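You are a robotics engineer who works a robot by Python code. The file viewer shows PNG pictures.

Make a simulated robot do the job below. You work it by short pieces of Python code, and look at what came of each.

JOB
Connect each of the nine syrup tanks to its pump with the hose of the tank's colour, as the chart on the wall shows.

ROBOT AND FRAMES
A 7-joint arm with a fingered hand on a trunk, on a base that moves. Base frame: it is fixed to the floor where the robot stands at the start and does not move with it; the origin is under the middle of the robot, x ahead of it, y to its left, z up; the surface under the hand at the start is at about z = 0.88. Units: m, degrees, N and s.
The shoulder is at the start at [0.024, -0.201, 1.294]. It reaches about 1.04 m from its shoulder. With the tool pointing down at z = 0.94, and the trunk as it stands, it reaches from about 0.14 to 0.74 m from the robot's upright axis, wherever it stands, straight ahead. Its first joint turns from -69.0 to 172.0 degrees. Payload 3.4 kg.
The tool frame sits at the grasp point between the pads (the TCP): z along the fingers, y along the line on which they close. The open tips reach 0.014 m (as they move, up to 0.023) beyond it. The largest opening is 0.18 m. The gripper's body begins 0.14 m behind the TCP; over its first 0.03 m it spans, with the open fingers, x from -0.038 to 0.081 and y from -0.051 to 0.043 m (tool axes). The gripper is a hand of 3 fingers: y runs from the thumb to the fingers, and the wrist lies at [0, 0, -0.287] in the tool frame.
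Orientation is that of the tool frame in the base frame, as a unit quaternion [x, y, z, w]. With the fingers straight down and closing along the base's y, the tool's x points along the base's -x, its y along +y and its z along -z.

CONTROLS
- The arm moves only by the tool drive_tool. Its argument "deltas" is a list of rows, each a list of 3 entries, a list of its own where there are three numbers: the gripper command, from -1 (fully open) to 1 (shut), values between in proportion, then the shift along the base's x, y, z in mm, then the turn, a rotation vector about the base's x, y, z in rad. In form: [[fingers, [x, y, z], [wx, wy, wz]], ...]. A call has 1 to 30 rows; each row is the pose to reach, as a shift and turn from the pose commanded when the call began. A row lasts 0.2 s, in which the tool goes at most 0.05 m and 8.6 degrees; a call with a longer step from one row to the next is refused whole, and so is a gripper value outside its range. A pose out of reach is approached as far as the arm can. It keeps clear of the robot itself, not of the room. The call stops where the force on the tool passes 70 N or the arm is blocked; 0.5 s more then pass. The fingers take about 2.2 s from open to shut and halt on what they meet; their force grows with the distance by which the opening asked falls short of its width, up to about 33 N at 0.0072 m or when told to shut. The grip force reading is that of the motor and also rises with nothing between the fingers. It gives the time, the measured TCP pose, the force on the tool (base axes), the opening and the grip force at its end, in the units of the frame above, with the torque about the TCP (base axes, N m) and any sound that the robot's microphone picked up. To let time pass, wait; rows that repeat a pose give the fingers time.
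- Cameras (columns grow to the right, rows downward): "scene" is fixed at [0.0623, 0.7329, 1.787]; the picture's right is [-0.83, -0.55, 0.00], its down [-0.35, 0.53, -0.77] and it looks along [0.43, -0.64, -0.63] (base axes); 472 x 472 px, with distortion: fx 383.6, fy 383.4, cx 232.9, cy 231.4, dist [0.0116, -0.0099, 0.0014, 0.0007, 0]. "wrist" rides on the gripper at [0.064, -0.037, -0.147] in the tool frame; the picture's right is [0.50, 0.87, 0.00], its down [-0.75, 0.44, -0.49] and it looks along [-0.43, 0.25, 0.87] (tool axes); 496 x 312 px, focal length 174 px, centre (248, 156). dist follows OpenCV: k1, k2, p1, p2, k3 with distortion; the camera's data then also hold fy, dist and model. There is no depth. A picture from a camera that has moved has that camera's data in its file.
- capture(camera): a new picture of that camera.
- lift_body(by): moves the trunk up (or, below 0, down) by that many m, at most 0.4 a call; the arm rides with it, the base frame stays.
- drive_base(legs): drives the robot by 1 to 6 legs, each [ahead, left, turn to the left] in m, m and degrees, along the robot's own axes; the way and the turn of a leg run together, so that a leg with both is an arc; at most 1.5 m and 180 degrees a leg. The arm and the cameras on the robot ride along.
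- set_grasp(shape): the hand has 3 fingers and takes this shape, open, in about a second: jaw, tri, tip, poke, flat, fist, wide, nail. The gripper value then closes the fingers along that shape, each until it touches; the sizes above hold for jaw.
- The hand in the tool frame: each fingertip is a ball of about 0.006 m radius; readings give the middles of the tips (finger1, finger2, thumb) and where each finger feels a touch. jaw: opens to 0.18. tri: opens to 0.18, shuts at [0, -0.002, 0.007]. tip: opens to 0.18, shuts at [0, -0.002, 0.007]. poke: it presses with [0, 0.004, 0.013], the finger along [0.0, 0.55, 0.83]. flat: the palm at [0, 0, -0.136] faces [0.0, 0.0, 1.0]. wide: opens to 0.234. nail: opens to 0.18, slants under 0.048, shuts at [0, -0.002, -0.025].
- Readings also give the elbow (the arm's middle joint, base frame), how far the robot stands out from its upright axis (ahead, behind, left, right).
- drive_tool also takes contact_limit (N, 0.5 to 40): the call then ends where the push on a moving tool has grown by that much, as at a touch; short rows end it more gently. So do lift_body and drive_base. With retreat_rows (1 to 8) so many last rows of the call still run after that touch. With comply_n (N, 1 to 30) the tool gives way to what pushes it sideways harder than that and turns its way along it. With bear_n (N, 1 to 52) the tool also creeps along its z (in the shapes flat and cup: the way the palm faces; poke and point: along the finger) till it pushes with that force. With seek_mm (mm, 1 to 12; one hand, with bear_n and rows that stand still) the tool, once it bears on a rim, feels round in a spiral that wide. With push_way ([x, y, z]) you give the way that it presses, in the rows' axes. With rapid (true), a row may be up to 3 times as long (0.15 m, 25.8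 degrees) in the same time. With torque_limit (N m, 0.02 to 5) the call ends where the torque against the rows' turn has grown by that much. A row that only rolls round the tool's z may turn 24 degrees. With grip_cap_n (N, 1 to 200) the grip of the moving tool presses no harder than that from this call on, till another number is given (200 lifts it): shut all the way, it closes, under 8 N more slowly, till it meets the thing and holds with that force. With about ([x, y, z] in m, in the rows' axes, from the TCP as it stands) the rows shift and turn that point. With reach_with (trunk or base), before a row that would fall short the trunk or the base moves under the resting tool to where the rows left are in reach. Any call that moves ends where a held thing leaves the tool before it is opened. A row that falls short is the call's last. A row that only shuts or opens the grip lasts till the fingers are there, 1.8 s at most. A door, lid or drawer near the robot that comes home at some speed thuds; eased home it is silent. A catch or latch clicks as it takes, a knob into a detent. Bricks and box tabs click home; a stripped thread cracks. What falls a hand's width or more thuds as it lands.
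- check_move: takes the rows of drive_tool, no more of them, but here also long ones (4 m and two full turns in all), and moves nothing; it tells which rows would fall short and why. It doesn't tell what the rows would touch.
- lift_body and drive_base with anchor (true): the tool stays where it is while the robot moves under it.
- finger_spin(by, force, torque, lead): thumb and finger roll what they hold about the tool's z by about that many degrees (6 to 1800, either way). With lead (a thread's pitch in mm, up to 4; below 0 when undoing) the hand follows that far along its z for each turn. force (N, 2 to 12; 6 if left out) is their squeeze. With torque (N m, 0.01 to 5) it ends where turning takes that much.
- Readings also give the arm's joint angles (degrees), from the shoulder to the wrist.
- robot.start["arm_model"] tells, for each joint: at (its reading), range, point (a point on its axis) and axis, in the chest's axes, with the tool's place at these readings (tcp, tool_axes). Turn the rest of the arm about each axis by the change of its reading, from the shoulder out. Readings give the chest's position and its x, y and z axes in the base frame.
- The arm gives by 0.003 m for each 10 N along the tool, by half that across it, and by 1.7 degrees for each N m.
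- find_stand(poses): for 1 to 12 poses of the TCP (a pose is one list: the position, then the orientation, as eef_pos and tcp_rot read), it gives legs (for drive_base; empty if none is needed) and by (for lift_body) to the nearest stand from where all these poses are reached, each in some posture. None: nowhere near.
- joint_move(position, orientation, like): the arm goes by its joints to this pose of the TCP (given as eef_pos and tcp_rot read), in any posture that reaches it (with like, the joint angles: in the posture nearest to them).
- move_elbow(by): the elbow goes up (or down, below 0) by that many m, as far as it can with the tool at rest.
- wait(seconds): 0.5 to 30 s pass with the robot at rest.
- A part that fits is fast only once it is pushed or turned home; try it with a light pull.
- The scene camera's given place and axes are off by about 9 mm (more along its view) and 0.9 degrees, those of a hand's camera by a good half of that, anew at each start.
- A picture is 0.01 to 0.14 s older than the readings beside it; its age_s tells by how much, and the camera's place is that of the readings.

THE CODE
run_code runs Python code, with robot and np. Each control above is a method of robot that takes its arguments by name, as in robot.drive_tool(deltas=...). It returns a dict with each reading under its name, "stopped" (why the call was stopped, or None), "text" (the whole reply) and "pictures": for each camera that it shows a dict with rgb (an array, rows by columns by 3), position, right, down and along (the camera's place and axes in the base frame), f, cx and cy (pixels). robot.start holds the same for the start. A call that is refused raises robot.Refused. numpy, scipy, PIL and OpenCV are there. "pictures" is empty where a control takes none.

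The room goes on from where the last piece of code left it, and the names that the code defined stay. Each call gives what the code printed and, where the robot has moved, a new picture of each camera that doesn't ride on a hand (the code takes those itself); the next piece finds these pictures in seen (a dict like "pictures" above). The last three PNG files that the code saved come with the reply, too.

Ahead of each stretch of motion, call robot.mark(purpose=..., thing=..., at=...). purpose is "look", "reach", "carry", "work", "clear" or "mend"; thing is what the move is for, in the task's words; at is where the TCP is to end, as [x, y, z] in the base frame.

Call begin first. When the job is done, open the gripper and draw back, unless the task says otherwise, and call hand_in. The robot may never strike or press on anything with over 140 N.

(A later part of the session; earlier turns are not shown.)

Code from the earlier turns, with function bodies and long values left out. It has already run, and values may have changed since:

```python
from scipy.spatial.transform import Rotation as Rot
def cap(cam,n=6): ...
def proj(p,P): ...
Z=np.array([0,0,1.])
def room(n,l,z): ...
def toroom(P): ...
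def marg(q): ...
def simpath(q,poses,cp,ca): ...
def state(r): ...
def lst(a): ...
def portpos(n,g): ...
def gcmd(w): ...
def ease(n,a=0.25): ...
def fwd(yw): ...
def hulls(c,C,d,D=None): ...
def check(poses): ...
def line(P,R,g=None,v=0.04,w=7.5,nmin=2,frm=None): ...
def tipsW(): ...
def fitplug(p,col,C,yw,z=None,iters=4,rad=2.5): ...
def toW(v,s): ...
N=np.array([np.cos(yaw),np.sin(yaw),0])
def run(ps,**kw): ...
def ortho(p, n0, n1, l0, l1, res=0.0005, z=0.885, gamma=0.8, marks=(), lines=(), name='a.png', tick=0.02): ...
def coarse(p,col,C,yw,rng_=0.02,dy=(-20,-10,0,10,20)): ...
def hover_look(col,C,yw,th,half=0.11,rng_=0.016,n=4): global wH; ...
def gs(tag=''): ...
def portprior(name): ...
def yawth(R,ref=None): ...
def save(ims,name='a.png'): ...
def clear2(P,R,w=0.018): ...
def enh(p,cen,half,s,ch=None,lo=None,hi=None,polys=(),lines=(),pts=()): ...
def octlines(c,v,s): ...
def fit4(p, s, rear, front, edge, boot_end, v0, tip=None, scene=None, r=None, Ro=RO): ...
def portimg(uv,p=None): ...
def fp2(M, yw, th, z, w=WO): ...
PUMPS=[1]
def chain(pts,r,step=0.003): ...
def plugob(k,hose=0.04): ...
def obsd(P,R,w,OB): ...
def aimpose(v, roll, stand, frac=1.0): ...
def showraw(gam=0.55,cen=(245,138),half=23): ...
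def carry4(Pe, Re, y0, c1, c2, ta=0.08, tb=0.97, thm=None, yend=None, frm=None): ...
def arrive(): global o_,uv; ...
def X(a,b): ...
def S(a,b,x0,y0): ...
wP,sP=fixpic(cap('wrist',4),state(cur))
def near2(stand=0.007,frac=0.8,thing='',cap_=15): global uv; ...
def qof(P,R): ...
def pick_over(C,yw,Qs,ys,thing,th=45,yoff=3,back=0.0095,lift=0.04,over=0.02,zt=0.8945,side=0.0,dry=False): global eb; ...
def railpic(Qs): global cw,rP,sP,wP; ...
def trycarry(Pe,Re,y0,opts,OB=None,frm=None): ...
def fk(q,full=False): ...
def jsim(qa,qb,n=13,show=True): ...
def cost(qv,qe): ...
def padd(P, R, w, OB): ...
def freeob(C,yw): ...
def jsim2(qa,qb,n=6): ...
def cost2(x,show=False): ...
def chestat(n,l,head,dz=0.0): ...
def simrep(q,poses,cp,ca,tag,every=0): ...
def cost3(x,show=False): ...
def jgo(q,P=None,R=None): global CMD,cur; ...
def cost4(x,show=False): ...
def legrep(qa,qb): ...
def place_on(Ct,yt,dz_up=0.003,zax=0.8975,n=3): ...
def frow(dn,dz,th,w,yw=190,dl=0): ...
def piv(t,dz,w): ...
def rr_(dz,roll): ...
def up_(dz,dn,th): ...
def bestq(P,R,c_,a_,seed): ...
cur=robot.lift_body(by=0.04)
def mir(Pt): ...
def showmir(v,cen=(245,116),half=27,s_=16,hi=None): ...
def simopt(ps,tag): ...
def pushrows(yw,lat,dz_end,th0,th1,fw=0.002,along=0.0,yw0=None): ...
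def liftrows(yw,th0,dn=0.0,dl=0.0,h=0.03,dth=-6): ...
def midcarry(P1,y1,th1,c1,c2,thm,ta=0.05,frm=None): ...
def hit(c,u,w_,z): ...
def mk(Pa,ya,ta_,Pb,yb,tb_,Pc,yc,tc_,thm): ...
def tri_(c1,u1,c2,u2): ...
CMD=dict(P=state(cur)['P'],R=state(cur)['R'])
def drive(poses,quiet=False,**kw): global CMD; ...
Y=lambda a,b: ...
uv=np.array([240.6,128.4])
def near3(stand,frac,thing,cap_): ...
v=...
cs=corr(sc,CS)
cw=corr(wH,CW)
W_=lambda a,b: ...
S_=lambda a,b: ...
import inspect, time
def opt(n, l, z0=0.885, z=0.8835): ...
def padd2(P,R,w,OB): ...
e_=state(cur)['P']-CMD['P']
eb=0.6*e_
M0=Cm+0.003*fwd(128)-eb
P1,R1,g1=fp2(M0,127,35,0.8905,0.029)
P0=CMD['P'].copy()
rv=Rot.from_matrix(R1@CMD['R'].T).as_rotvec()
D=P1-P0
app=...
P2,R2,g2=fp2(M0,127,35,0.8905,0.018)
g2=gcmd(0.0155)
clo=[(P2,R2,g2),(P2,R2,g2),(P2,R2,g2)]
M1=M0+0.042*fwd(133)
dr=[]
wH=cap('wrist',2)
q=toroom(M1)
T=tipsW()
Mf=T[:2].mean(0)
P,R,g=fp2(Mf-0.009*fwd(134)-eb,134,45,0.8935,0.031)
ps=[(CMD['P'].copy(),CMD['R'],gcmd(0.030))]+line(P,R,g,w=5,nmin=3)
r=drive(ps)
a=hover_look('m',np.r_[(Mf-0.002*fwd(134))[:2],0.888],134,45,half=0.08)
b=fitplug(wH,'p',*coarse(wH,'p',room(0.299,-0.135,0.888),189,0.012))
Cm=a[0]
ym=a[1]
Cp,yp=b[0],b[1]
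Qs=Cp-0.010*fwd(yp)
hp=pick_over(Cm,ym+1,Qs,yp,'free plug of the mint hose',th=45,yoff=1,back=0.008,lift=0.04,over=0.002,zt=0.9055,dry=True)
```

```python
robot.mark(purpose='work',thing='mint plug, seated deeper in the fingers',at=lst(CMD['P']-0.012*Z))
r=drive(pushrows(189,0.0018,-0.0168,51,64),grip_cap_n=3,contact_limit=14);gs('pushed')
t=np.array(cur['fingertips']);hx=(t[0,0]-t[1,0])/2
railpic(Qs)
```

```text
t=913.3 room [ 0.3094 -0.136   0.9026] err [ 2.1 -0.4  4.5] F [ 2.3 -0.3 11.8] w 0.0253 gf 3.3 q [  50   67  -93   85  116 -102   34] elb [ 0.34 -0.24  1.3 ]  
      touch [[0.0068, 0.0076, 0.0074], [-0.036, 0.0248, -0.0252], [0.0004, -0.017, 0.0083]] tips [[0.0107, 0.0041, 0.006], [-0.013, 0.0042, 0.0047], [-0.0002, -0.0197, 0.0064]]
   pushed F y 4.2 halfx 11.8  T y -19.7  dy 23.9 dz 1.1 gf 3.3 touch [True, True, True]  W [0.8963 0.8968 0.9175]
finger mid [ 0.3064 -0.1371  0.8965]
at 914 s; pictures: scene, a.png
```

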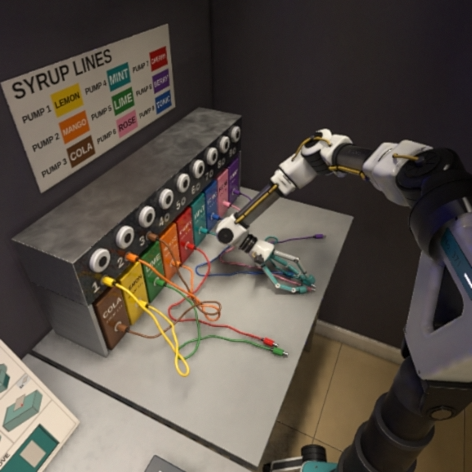

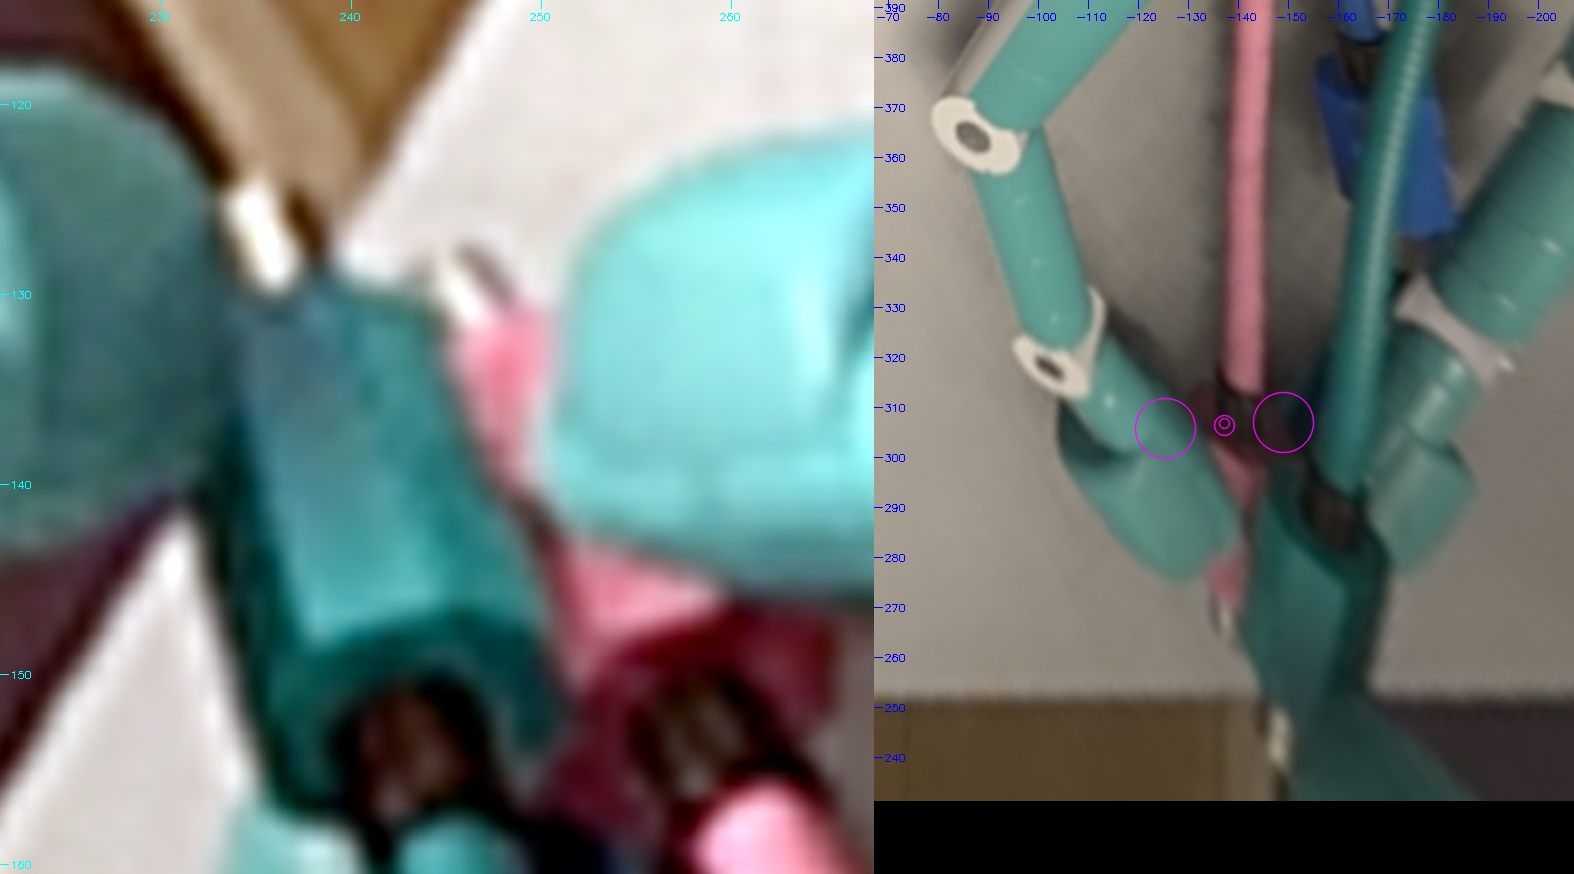

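```python
robot.mark(purpose='carry',thing='free plug of the mint hose, to pump 4',at=lst(CMD['P']+0.035*Z))
r=drive(liftrows(189,64,0.0,0.004,h=0.035,dth=-8),grip_cap_n=8);gs('lifted')
railpic(Qs)
print(v)
```

```text
t=915.6 room [ 0.3052 -0.1317  0.9337] err [-0.9 -0.1  0.3] F [ 0.4  0.6 -0.2] w 0.0223 gf 7.9 q [ 53  76 -91 100 113 -97  40] elb [ 0.31 -0.28  1.34]  
      touch [[0.0056, 0.0023, 0.0037], [-0.0078, 0.0027, 0.0038], [0.0003, -0.0118, 0.0069]] tips [[0.0079, 0.0049, 0.0041], [-0.0114, 0.0055, 0.0056], [-0.0001, -0.0167, 0.0057]]
   lifted F y 5.2 halfx 9.7  T y -16.7  dy 21.9 dz 0.9 gf 7.9 touch [True, True, True]  W [0.9273 0.926  0.9444]
finger mid [ 0.3041 -0.1334  0.9267]
[ -0.0022  -0.0024   0.0164  86.8378 -11.3524 -94.6818]
at 916 s; pictures: scene, a.png
```

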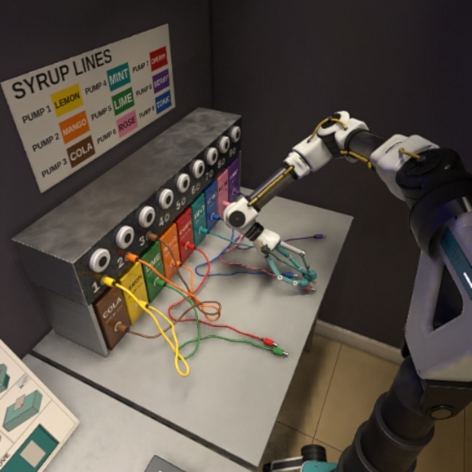

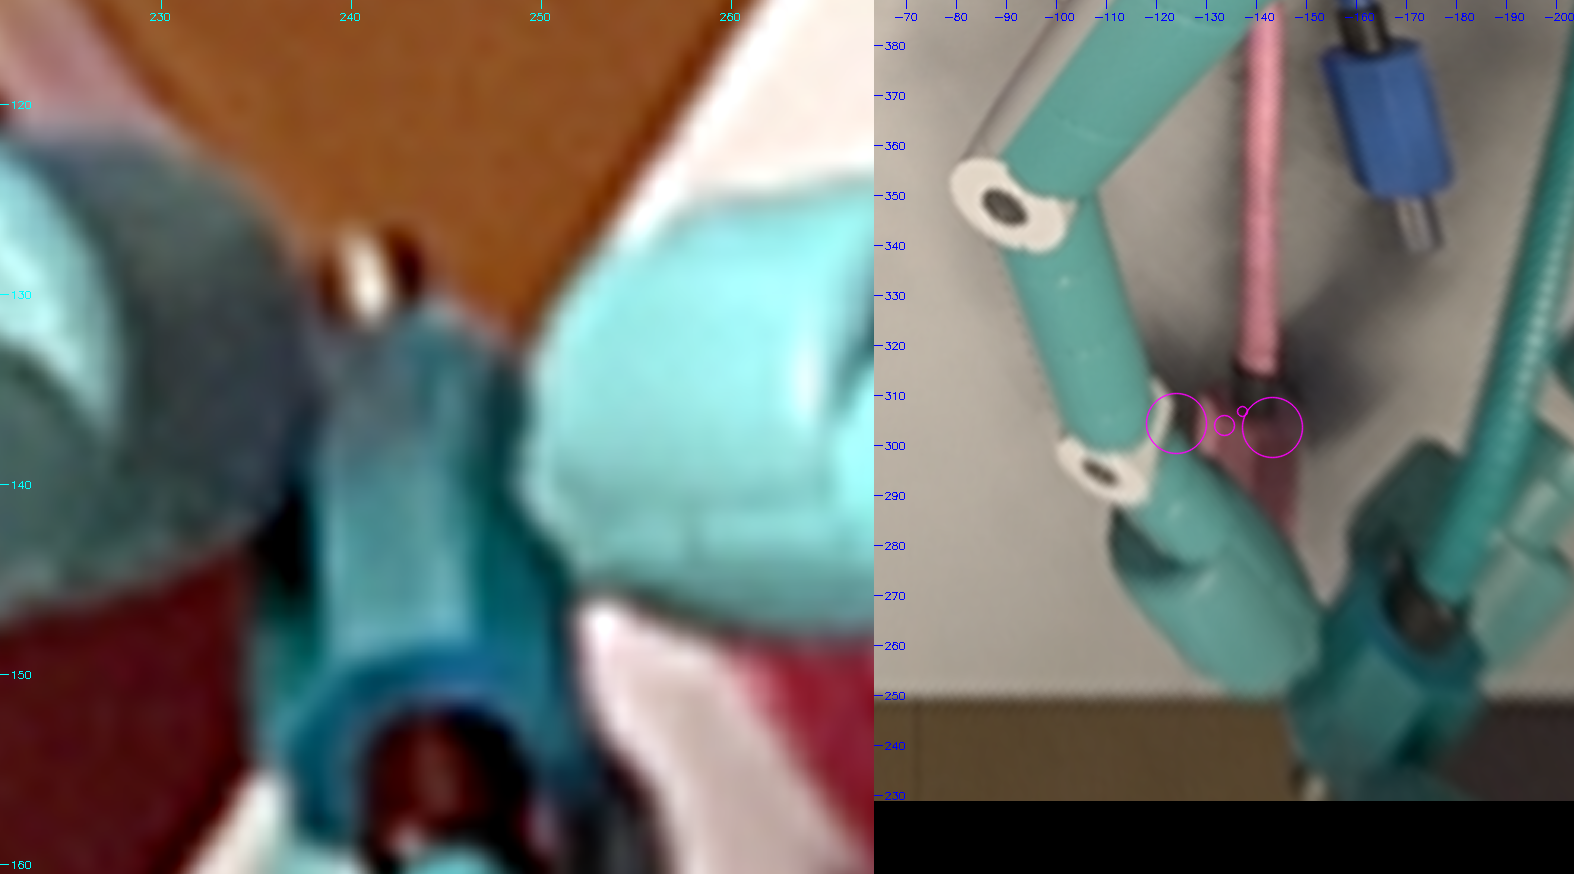

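```python
port=portprior(4);print(toroom(port),[ (k,toroom(p).round(4)) for k,p in PUMPS.items()] if isinstance(PUMPS,dict) else PUMPS)
v=fit4(wP,sP,{0:X(272,745),1:X(335,665),2:X(468,640),3:X(572,695)},{2:X(432,305),3:X(520,358)},[X(248,640),X(250,720)],None,np.array([-0.002,-0.003,0.008,58,0,0]),tip=X(366,262))
q=dict(wP);q['rgb']=255*(wP['rgb']/255)**0.55;C_,d_=toW(v,sP)
save([enh(q,(245,143),26,17,lines=octlines(cw,v,sP),polys=hulls(cw,C_,d_)[1:]),enh(q,(245,143),26,17)],'a.png')
```

```text
[ 0.7048 -0.0044  1.1213] [1, 3, 2]
v [ -0.003   -0.0032   0.0036  74.148   12.9771 -36.4845] sd [0.6 0.3 1.3 0.6 0.8 2. ] 
res [-1.6 -0.2  0.1 -0.   0.4  0.4  0.6 -0.1 -0.7 -0.   0.4 -0.2  0.1  0.6  0.1  0.1  0.3 -0.1  0.5  1.3]
along [ 0.5 -2.6  5.9] above [-7.9 -8.9 12.4] side [ 9.9 -9.2  0.4] tip px [240.8 128.3] dir [-0.928  0.22  -0.3  ] tip rel [-428.2 -123.9 -195.2]
at 916 s; pictures: a.png
```

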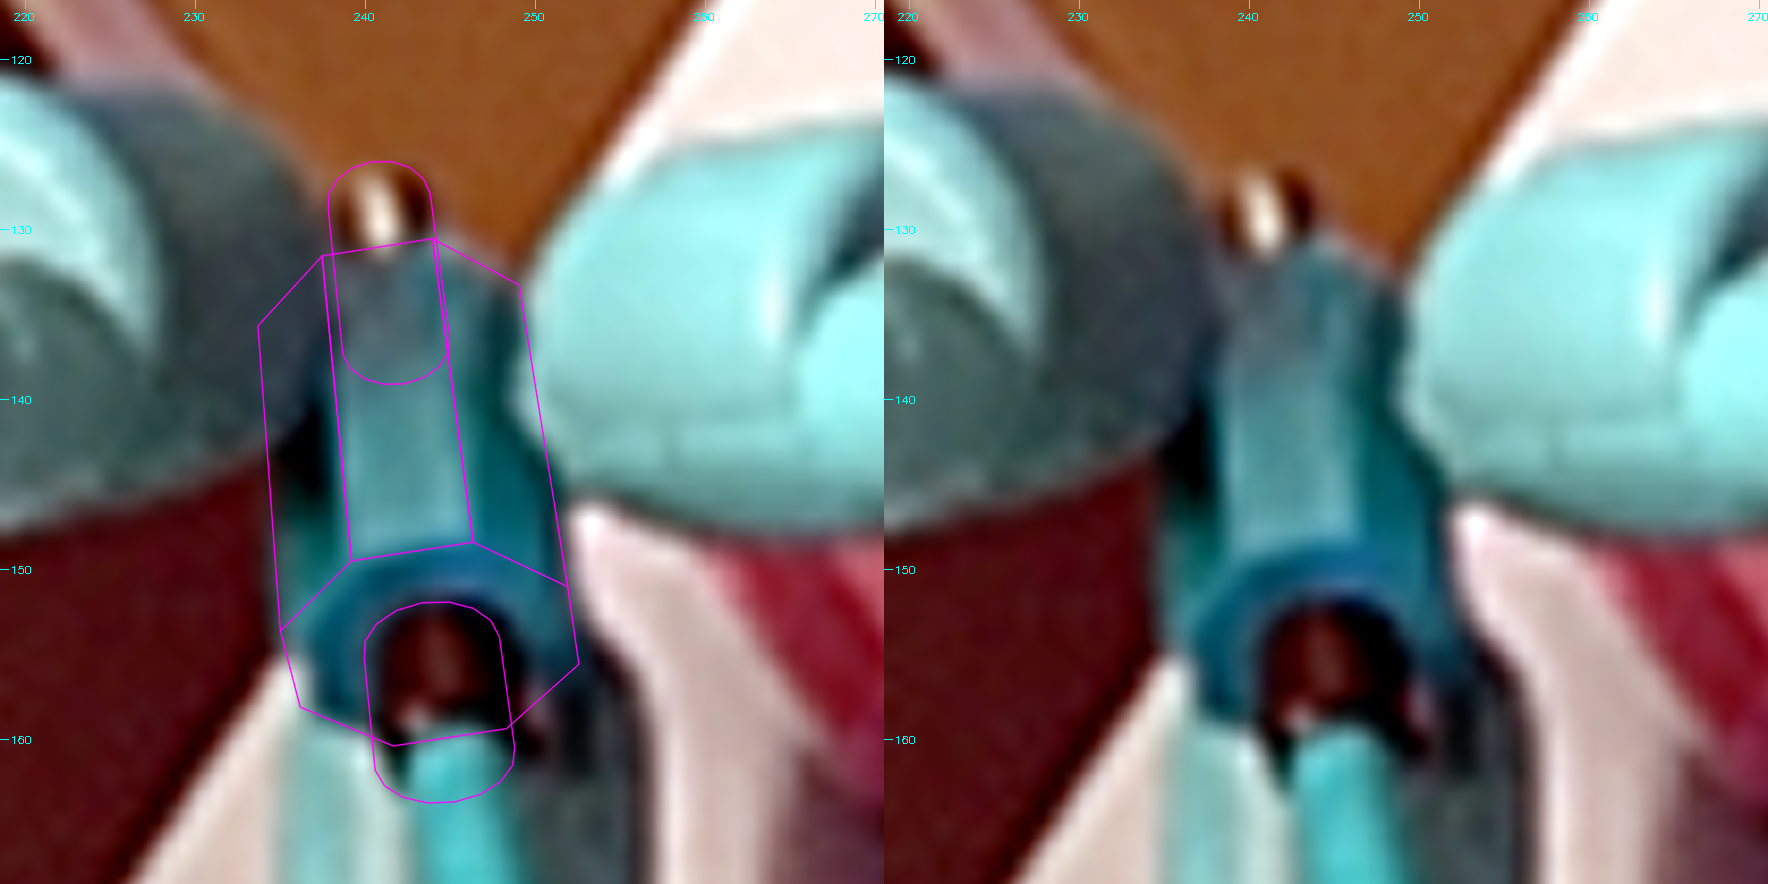

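```python
port=portprior(4)+room(0,-0.002,0)
OB=np.vstack([plugob(3,0.08),plugob(2,0.08)])
s=state(cur)
for roll in(-40,-25,-10,0,15,30):
    Pe,Re=aimpose(v,roll,0.018);Pi=Pe+(0.018+0.0135)*N
    q,e=bestq(Pe,Re,s['cp'],s['ca'],np.array([30,80,-70,100,60,-40,-120.]))
    print(roll,np.round(yawth(Re,370)),toroom(Pe).round(3),clear2(Pi,Re).round(3),round(obsd(Pi,Re,0.02,OB),3),round(obsd(Pi,Re,0.034,OB),3),q.round(0),round(e,4))
```

```text
-40 [385.  70.] [ 0.657 -0.011  1.122] [-0.     0.003  0.203  0.577] 0.063 0.061 [  25.   84.  -70.  128.  -24.  -67. -108.] 0.0
-25 [383.  70.] [ 0.657 -0.011  1.121] [-0.    -0.003  0.208  0.565] 0.059 0.058 [ 21.  88. -67. 126. -30. -59. -87.] 0.0
-10 [382.  72.] [ 0.657 -0.011  1.12 ] [-0.    -0.004  0.214  0.541] 0.052 0.05 [ 20.  91. -69. 123. -39. -52. -64.] 0.0
0 [382.  74.] [ 0.657 -0.01   1.119] [-0.    -0.004  0.218  0.527] 0.048 0.047 [ 21.  91. -70. 120. -46. -49. -48.] 0.0
15 [382.  78.] [ 0.657 -0.01   1.118] [-0.     0.     0.202  0.509] 0.046 0.044 [ 25.  91. -76. 116. -57. -48. -24.] 0.0
30 [384.  83.] [ 0.657 -0.009  1.118] [-0.     0.009  0.185  0.497] 0.047 0.044 [ 30.  90. -82. 112. -67. -50.  -2.] 0.0
at 916 s; pictures: none, as the robot has not moved
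```

```python
Pe,Re=aimpose(v,-42,0.018)
cys=trycarry(Pe,Re,189,[((0,-0.07,0.14),(-0.16,-0.07,0.03),0.11,0.93,38),((0.02,0.0,0.14),(-0.16,-0.05,0.03),0.11,0.93,38),((0.04,0.0,0.13),(-0.14,-0.03,0.02),0.08,0.93,35)],OB)
for i,cy in enumerate(cys):
    simrep(s['q'],cy,s['cp'],s['ca'],str(i))
    print('   dist to T6',max(np.linalg.norm(P-portprior(6))for P,R,g in cy).round(3))
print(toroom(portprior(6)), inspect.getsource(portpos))
```

```text
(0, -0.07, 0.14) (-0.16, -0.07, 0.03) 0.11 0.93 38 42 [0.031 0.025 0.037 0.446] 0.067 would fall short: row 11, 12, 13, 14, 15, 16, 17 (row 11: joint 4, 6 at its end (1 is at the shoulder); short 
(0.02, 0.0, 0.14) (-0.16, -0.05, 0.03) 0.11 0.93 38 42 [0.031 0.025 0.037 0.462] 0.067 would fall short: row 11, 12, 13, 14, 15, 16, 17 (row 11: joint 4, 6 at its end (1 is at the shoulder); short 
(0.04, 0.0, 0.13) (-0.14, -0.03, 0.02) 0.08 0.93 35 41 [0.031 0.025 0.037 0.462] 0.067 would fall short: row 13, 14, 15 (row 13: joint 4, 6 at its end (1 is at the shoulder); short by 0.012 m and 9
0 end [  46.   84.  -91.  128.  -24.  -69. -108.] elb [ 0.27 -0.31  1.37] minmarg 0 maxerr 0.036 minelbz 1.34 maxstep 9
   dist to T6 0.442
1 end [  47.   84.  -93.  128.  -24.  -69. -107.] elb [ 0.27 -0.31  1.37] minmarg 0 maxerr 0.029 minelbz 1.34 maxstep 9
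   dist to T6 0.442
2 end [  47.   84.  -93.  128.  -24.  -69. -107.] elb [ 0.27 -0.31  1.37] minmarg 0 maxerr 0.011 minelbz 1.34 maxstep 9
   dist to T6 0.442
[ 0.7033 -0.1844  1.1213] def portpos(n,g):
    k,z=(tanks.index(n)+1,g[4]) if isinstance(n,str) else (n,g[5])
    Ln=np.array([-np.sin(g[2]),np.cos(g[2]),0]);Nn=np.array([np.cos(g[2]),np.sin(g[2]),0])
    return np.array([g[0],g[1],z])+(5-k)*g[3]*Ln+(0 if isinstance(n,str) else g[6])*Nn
at 920 s; pictures: scene
```

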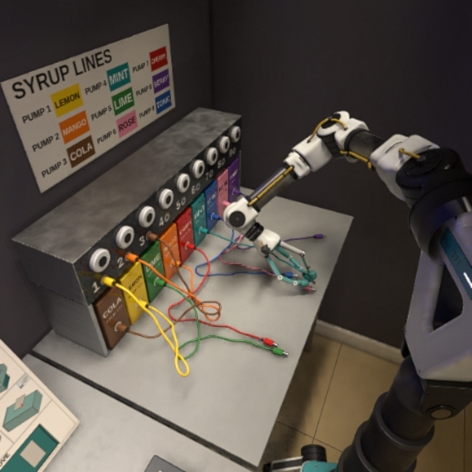

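```python
def hangob(k,dl=-0.03):
    p=portprior(k);return np.vstack([plugob(k,0.02),chain([p-0.05*N,p+room(-0.10,0.2*dl,-0.02),p+room(-0.15,0.6*dl,-0.08),p+room(-0.18,dl,-0.17)],0.008,0.008)])
def tankp(k): p=portprior(k).copy();p[2]=0.9404;return p
def pathcost(cy,q0,cp,ca,OB,T=None,w=0.02,skip=3):
    out=simpath(q0,[(P,R) for P,R,g in cy[1::2]]+[cy[-1][:2]],cp,ca);Q=np.array([o[0] for o in out]);err=max(o[1] for o in out);mg=min(marg(q_) for q_ in Q)
    cl=np.array([clear2(P,R,w) for P,R,g in cy[skip:-3]]).min(0);ob=min(obsd(P,R,w,OB) for P,R,g in cy[skip::2]) if OB is not None else 1
    ez=min(toroom(cp+ca@fk(q_,True)[2][3])[2] for q_ in Q[::2]);ln=sum(np.linalg.norm(b[0]-a[0]) for a,b in zip(cy,cy[1:]))
    dT=0 if T is None else max(np.linalg.norm(P-T) for P,R,g in cy)
    c=err*1000+max(0,6-mg)+300*max(0,0.03-cl[0])+300*max(0,0.025-cl[1])+300*max(0,0.04-cl[2])+300*max(0,0.05-cl[3])+300*max(0,0.03-ob)+100*max(0,1.25-ez)+200*max(0,dT-0.46)+5*ln+0.1*len(cy)
    return c,dict(n=len(cy),err=round(err,4),mg=round(mg),cl=cl.round(3),ob=round(ob,3),ez=round(ez,2),ln=round(ln,2),dT=round(dT,3),q=Q[-1].round(0))
def optpath(make,x0,sig,cost,it=60,seed=0,lo=None,hi=None):
    rs_=np.random.RandomState(seed);x=np.array(x0,float);best=cost(make(x));sig=np.array(sig,float)
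    for i in range(it):
        y=x+sig*rs_.randn(len(x))*(1-0.6*i/it)*(rs_.rand(len(x))<0.6)
        if lo is not None: y=np.clip(y,lo,hi)
        p=make(y)
        if p is None: continue
        c=cost(p)
        if c[0]<best[0]: best,x=c,y
    print(x.round(3).tolist(),round(best[0],2),best[1]);return make(x),x
OBh=np.vstack([hangob(3),hangob(2,-0.1),hangob(1,0)])
t0=time.time();s=state(cur)
mk=lambda x:carry4(Pe,Re,189,room(*x[:3]),room(*x[3:6]),ta=x[6],tb=x[7],thm=x[8])
LO=[-0.1,-0.2,0.09,-0.25,-0.15,-0.08,0.05,0.8,15];HI=[0.2,0.15,0.25,-0.06,0.1,0.1,0.25,0.97,65]
cy,xc=optpath(mk,[0.06,-0.02,0.12,-0.12,-0.05,0.0,0.08,0.93,35],[0.03]*6+[0.03,0.02,5],lambda p:pathcost(p,s['q'],s['cp'],s['ca'],OBh,tankp(6)),it=80,lo=LO,hi=HI)
print(time.time()-t0);print(check(cy[::-1][::2][::-1])[:150])
print([(toroom(P).round(2).tolist(),np.round(yawth(R,280)).tolist()) for P,R,g in cy[::4]])
```

```text
[0.181, 0.046, 0.098, -0.144, -0.046, -0.08, 0.067, 0.97, 42.046] 5.88 {'n': 38, 'err': np.float64(0.0), 'mg': 6, 'cl': array([0.041, 0.036, 0.048, 0.468]), 'ob': np.float64(0.034), 'ez': np.float64(1.34), 'ln': np.float64(0.42), 'dT': np.float64(0.399), 'q': array([  56.,   84., -102.,  128.,  -24.,  -69., -107.])}
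65.1249852180481
every row is in reach
fingertips at the last pose, as now bent (base frame): [[0.657, 0.081, 1.123], [0.651, 0.093, 1.111], [0.661, 0.103, 1.132]]
[([0.31, -0.13, 0.93], [189.0, 56.0]), ([0.34, -0.12, 0.95], [189.0, 56.0]), ([0.39, -0.11, 0.98], [216.0, 48.0]), ([0.44, -0.09, 1.01], [243.0, 43.0]), ([0.48, -0.08, 1.03], [270.0, 41.0]), ([0.51, -0.06, 1.04], [299.0, 42.0]), ([0.55, -0.05, 1.06], [329.0, 46.0]), ([0.59, -0.04, 1.08], [357.0, 54.0]), ([0.63, -0.02, 1.11], [380.0, 65.0]), ([0.66, -0.01, 1.12], [386.0, 70.0])]
at 922 s; pictures: scene
```

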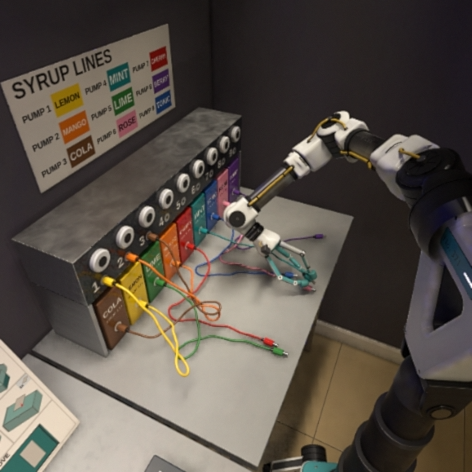

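```python
robot.mark(purpose='carry',thing='free plug of the mint hose, to pump 4',at=lst(Pe))
r=run(cy+[cy[-1]],grip_cap_n=9);gs('arrived');print(r.get('heard'))
arrive()
```

```text
t=929.1 room [ 0.5953 -0.0324  1.0891] err [-0.8 -1.   0.3] F [-0.7 -0.1 -0.6] w 0.0209 gf 9.1 q [  80   73 -124  138    7 -100  -86] elb [ 0.34 -0.26  1.38]  
      touch [[0.005, 0.0031, 0.0052], [-0.0077, 0.0048, 0.0039], [0.0005, -0.0102, 0.0073]] tips [[0.0081, 0.0058, 0.0053], [-0.0087, 0.0081, 0.0052], [-0.0005, -0.0148, 0.0054]]
t=931.3 room [ 0.6569 -0.0107  1.1212] err [-0.4  0.1 -1.2] F [-0.1  0.3 -0.6] w 0.0209 gf 9.5 q [  75   84 -122  129  -24  -71 -104] elb [ 0.28 -0.31  1.38]  
      touch [[0.0051, 0.0027, 0.0049], [-0.006, 0.0052, 0.004], [-0.0002, -0.011, 0.0066]] tips [[0.0081, 0.0058, 0.0053], [-0.0087, 0.0081, 0.0052], [-0.0005, -0.0148, 0.0054]]
   arrived F y 6.9 halfx 8.4  T y -14.8  dy 21.8 dz 0.2 gf 9.5 touch [True, True, True]  W [1.1207 1.1083 1.1289]
None
ring px [238.37 118.22] shift [-1.11  1.1 ] n 72 rms 0.37
wrist x0,y0 222 115 s19 | scene x0,y0 158 205 s36 offset 874
at 932 s; pictures: scene, p.png, a.png, b.png
```

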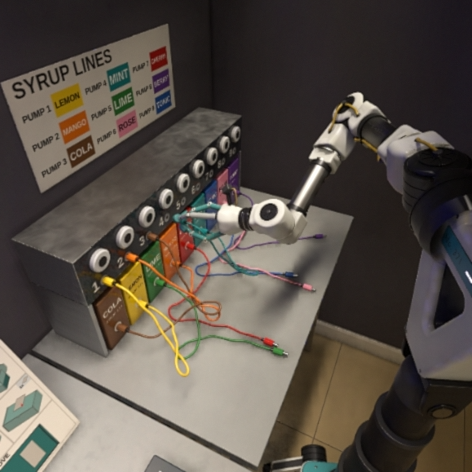

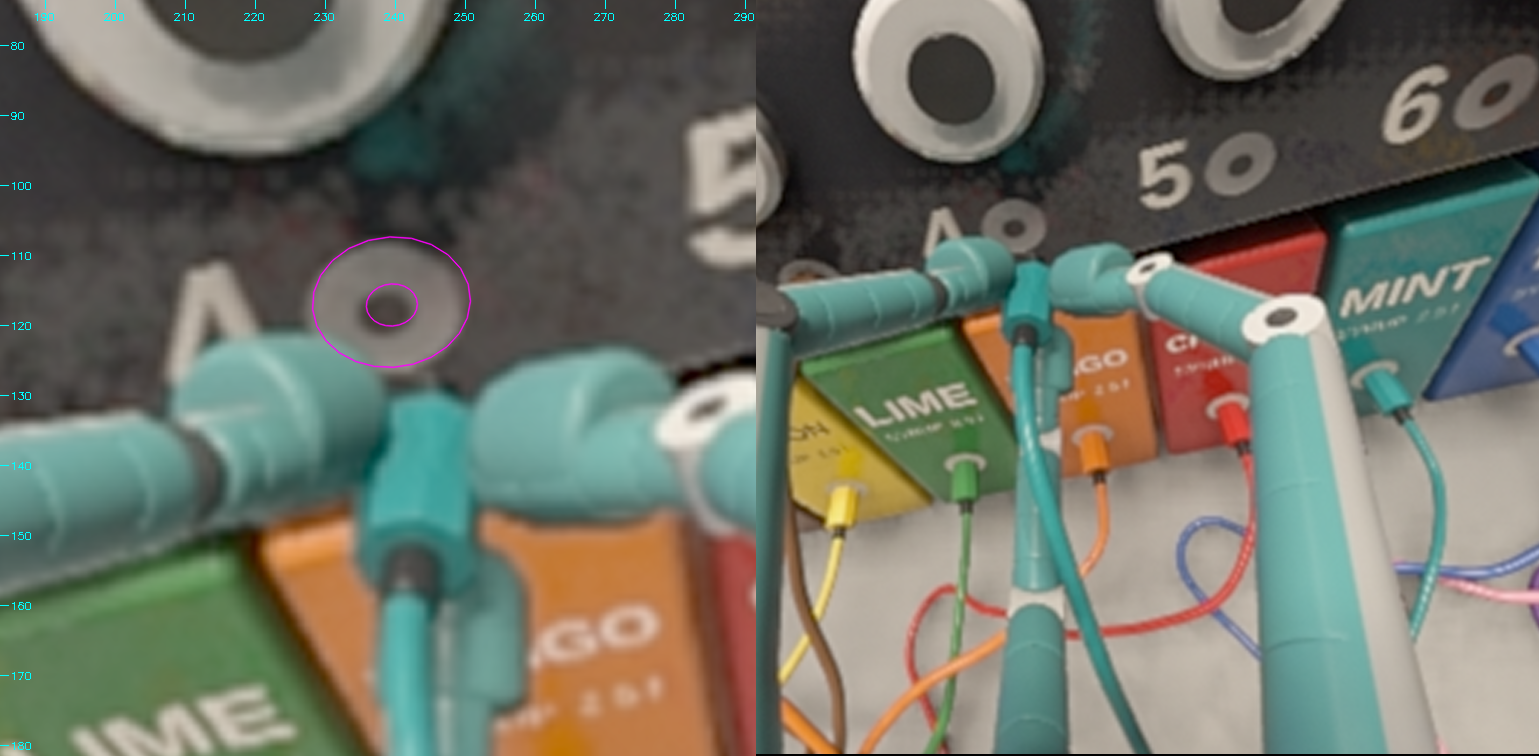

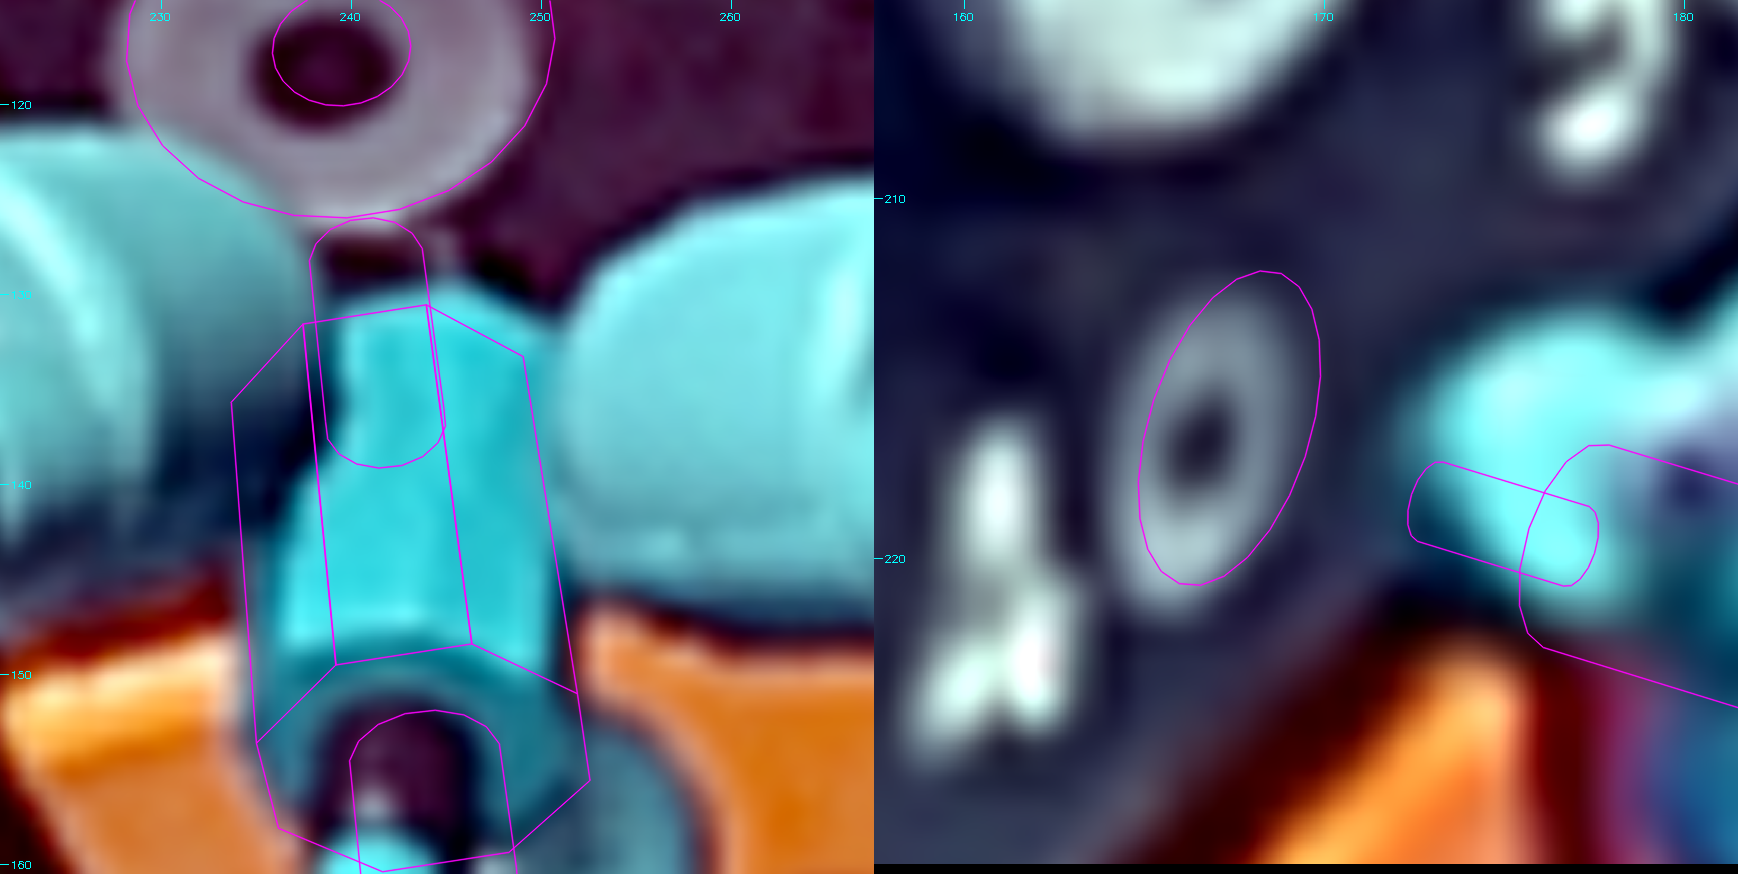

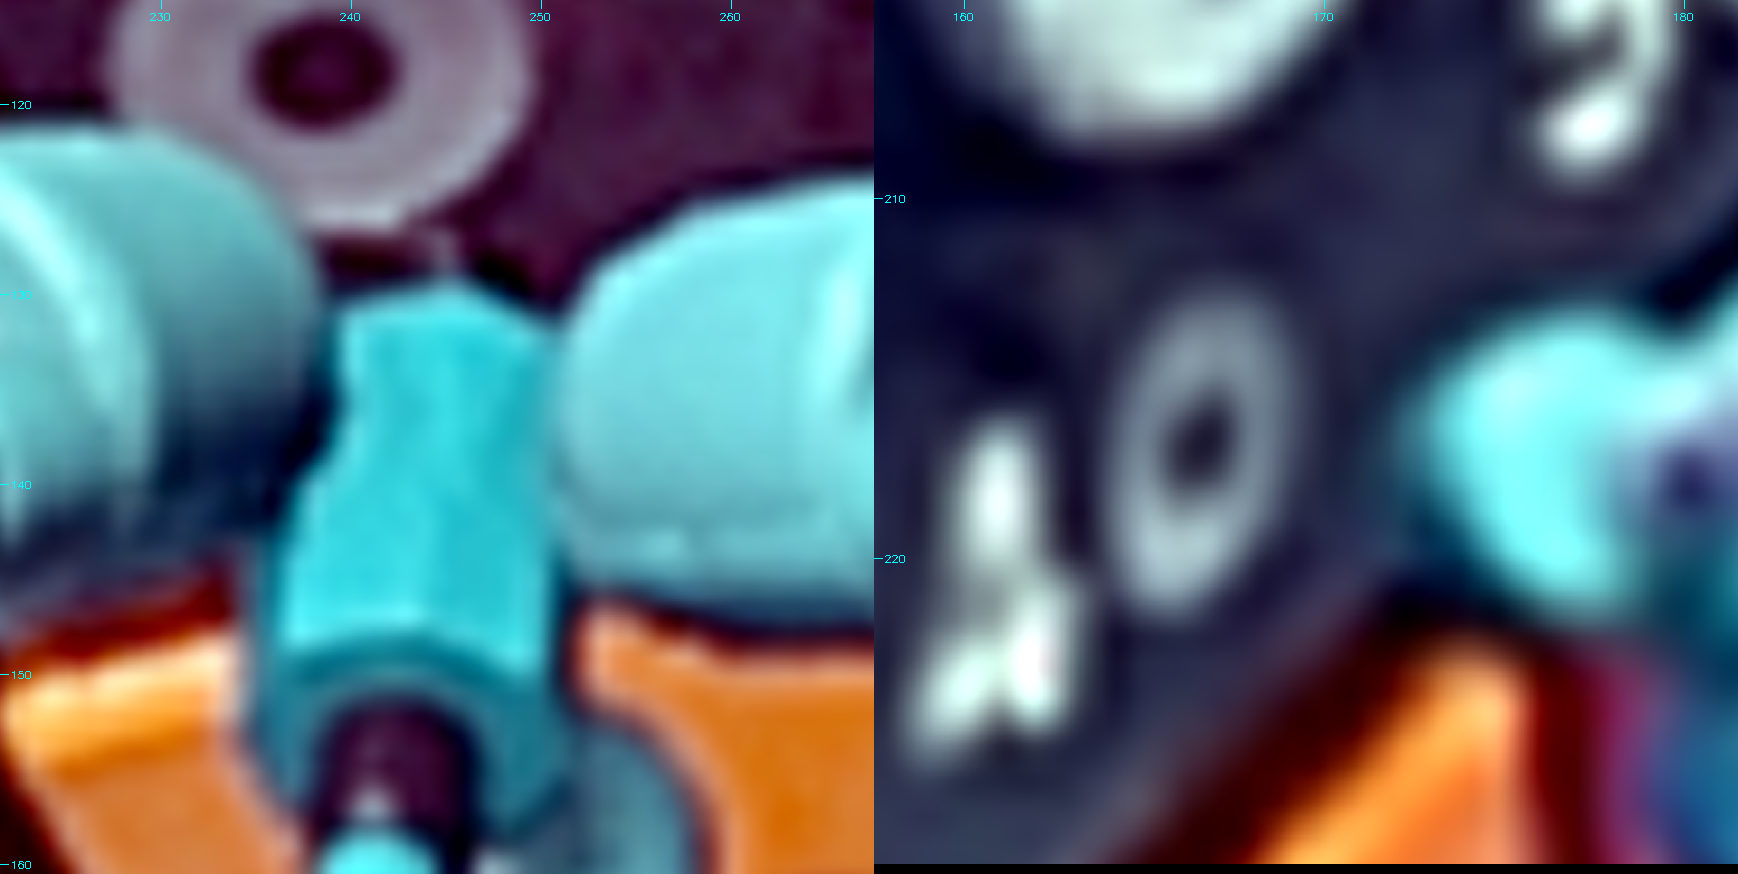

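```python
port=portimg(uv);print(toroom(port))
RS=np.array(S(1198,445,158,205));o_=RS-proj(cs,port)[0];print(o_)
v=fit4(wP,sP,{1:X(282,652),2:X(435,637),3:X(552,675)},{2:X(452,285),3:X(556,333)},[X(243,640),X(243,720),X(570,740),X(380,298)],X(378,875),v)
showraw(cen=(245,140))
```

```text
[ 0.7048 -0.0047  1.1203]
[-0.4459 -0.2203]
v [ -0.0019  -0.003    0.004   80.5051  18.4073 -43.4097] sd [0.5 0.3 1.3 1.  1.2 2.1] 
res [ 1.3 -0.  -0.9 -0.5 -0.8  0.8 -0.1 -0.1  0.3  0.2  0.  -1.2 -0.9 -0.2  1.3 -0.   0.5 -0.7  0.7  1.7]
along [ 2.6 -3.2  3.2] above [ -8.9 -11.2  11.4] side [ 8.4 -7.4 -0.8] tip px [244.8 127. ] dir [ 0.99  -0.14  -0.016] tip rel [-18.3  -6.1   0.2]
wrist x0,y0 222 117 s19 | scene x0,y0 158 206 s36 offset 874
at 932 s; pictures: a.png, b.png
```

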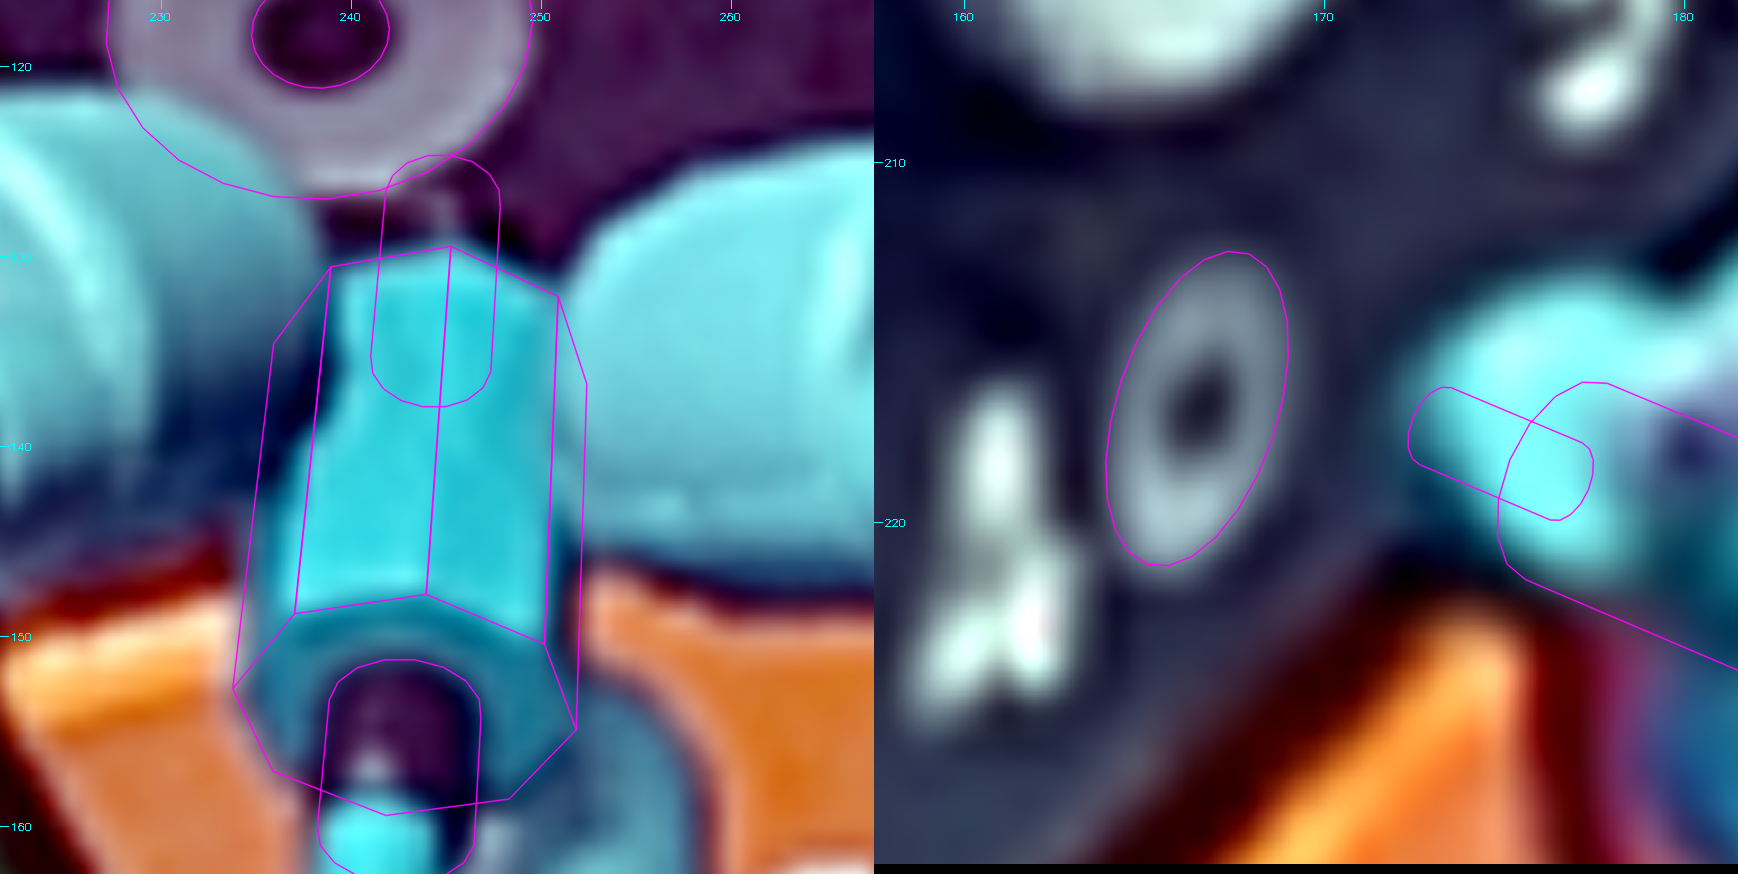

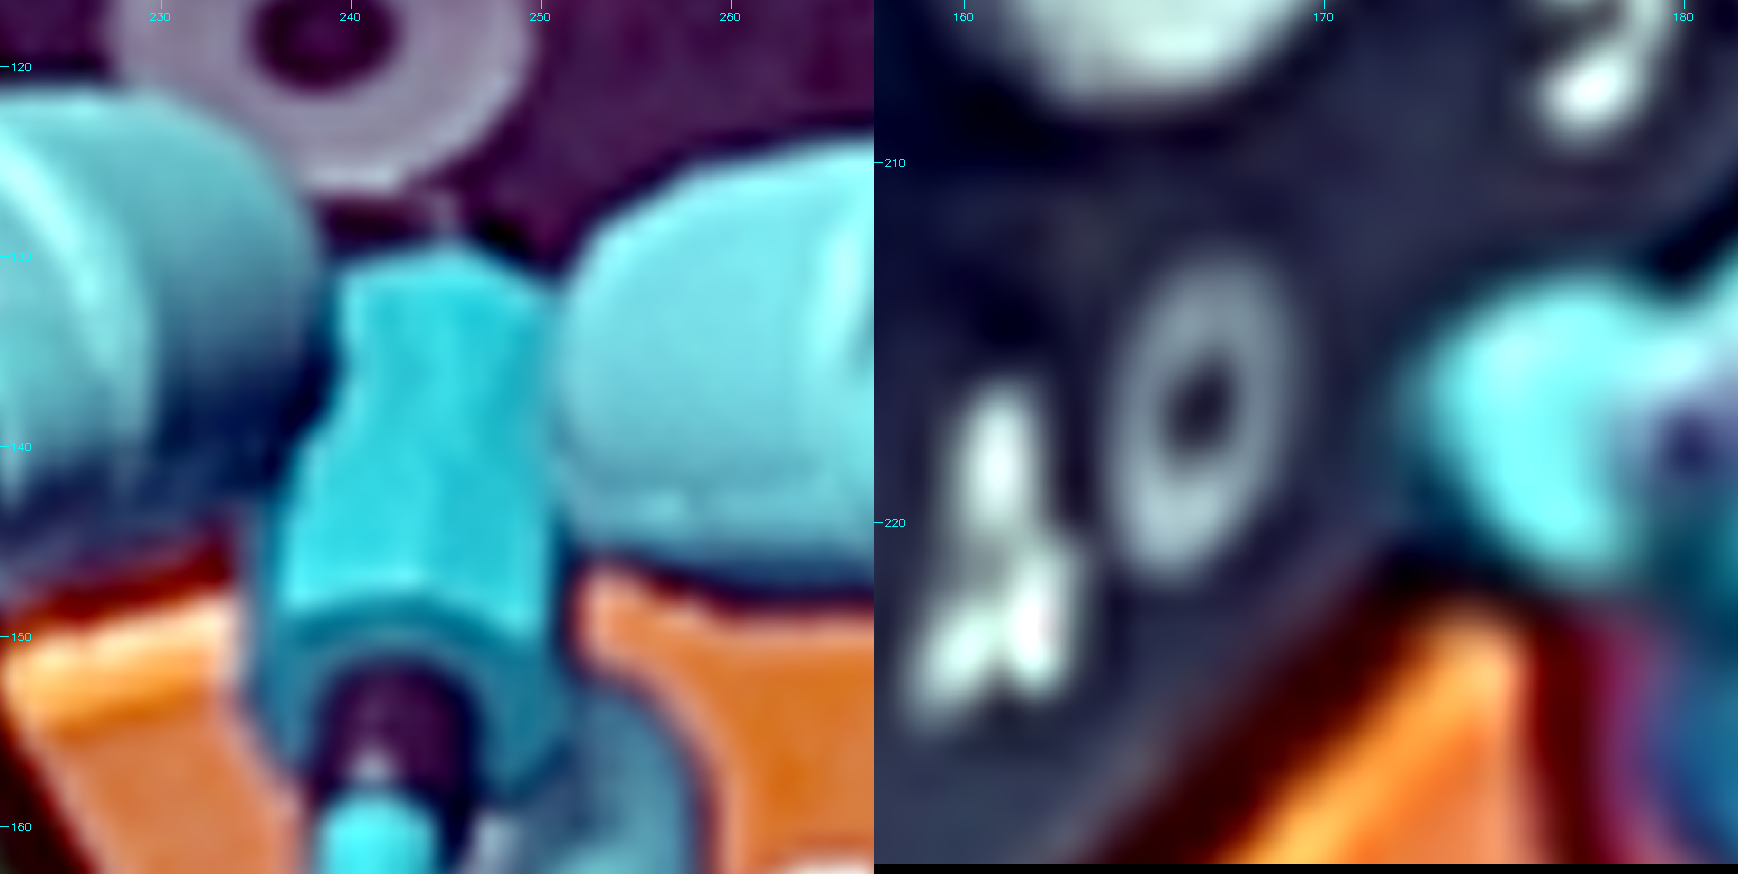

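```python
v=fit4(wP,sP,{1:X(282,652),2:X(435,637),3:X(552,675)},{2:X(452,285),3:X(556,333)},[X(243,640),X(243,720),X(570,740),X(380,298)],X(378,875),v,tip=X(445,262))
near2(0.008,0.8,'mint plug into pump 4',cap_=14)
```

```text
v [ -0.0018  -0.003    0.0033  81.6147  16.7232 -44.5711] sd [0.5 0.3 1.3 0.6 0.8 1.7] 
res [ 1.1 -0.3 -1.1 -1.  -0.8  0.3 -0.3  0.8  0.3  1.1  0.  -1.3 -1.2  0.8  1.4 -0.2 -0.1 -1.4  0.2 -0.8  0.7  1.8]
along [ 3.2 -2.1  3.7] above [ -9.  -11.3  11.4] side [ 8.2 -7.8 -1. ] tip px [244.9 127.8] dir [ 0.99  -0.131 -0.05 ] tip rel [-19.   -5.9  -0.4]
t=933.3 room [ 0.6672 -0.0084  1.1212] err [-1.2 -0.6 -0.4] F [-0.8  0.5 -0.4] w 0.0193 gf 14.3 q [  74   86 -122  124  -32  -61 -101] elb [ 0.27 -0.31  1.39]  
      touch [[0.0039, 0.0042, 0.0062], [-0.0067, 0.0049, 0.0049], [0.0, -0.0102, 0.0058]] tips [[0.0079, 0.0072, 0.0054], [-0.0087, 0.0081, 0.0052], [-0.0007, -0.0139, 0.0058]]
   near F y 7.7 halfx 8.3  T y -13.9  dy 21.5 dz 0.5 gf 14.3 touch [True, True, True]  W [1.1198 1.1083 1.1285]
ring px [245.56 123.41] shift [ 0.91 -0.07] n 64 rms 0.63
wrist x0,y0 222 115 s19 | scene x0,y0 158 206 s36 offset 874
at 933 s; pictures: scene, p.png, a.png, b.png
```

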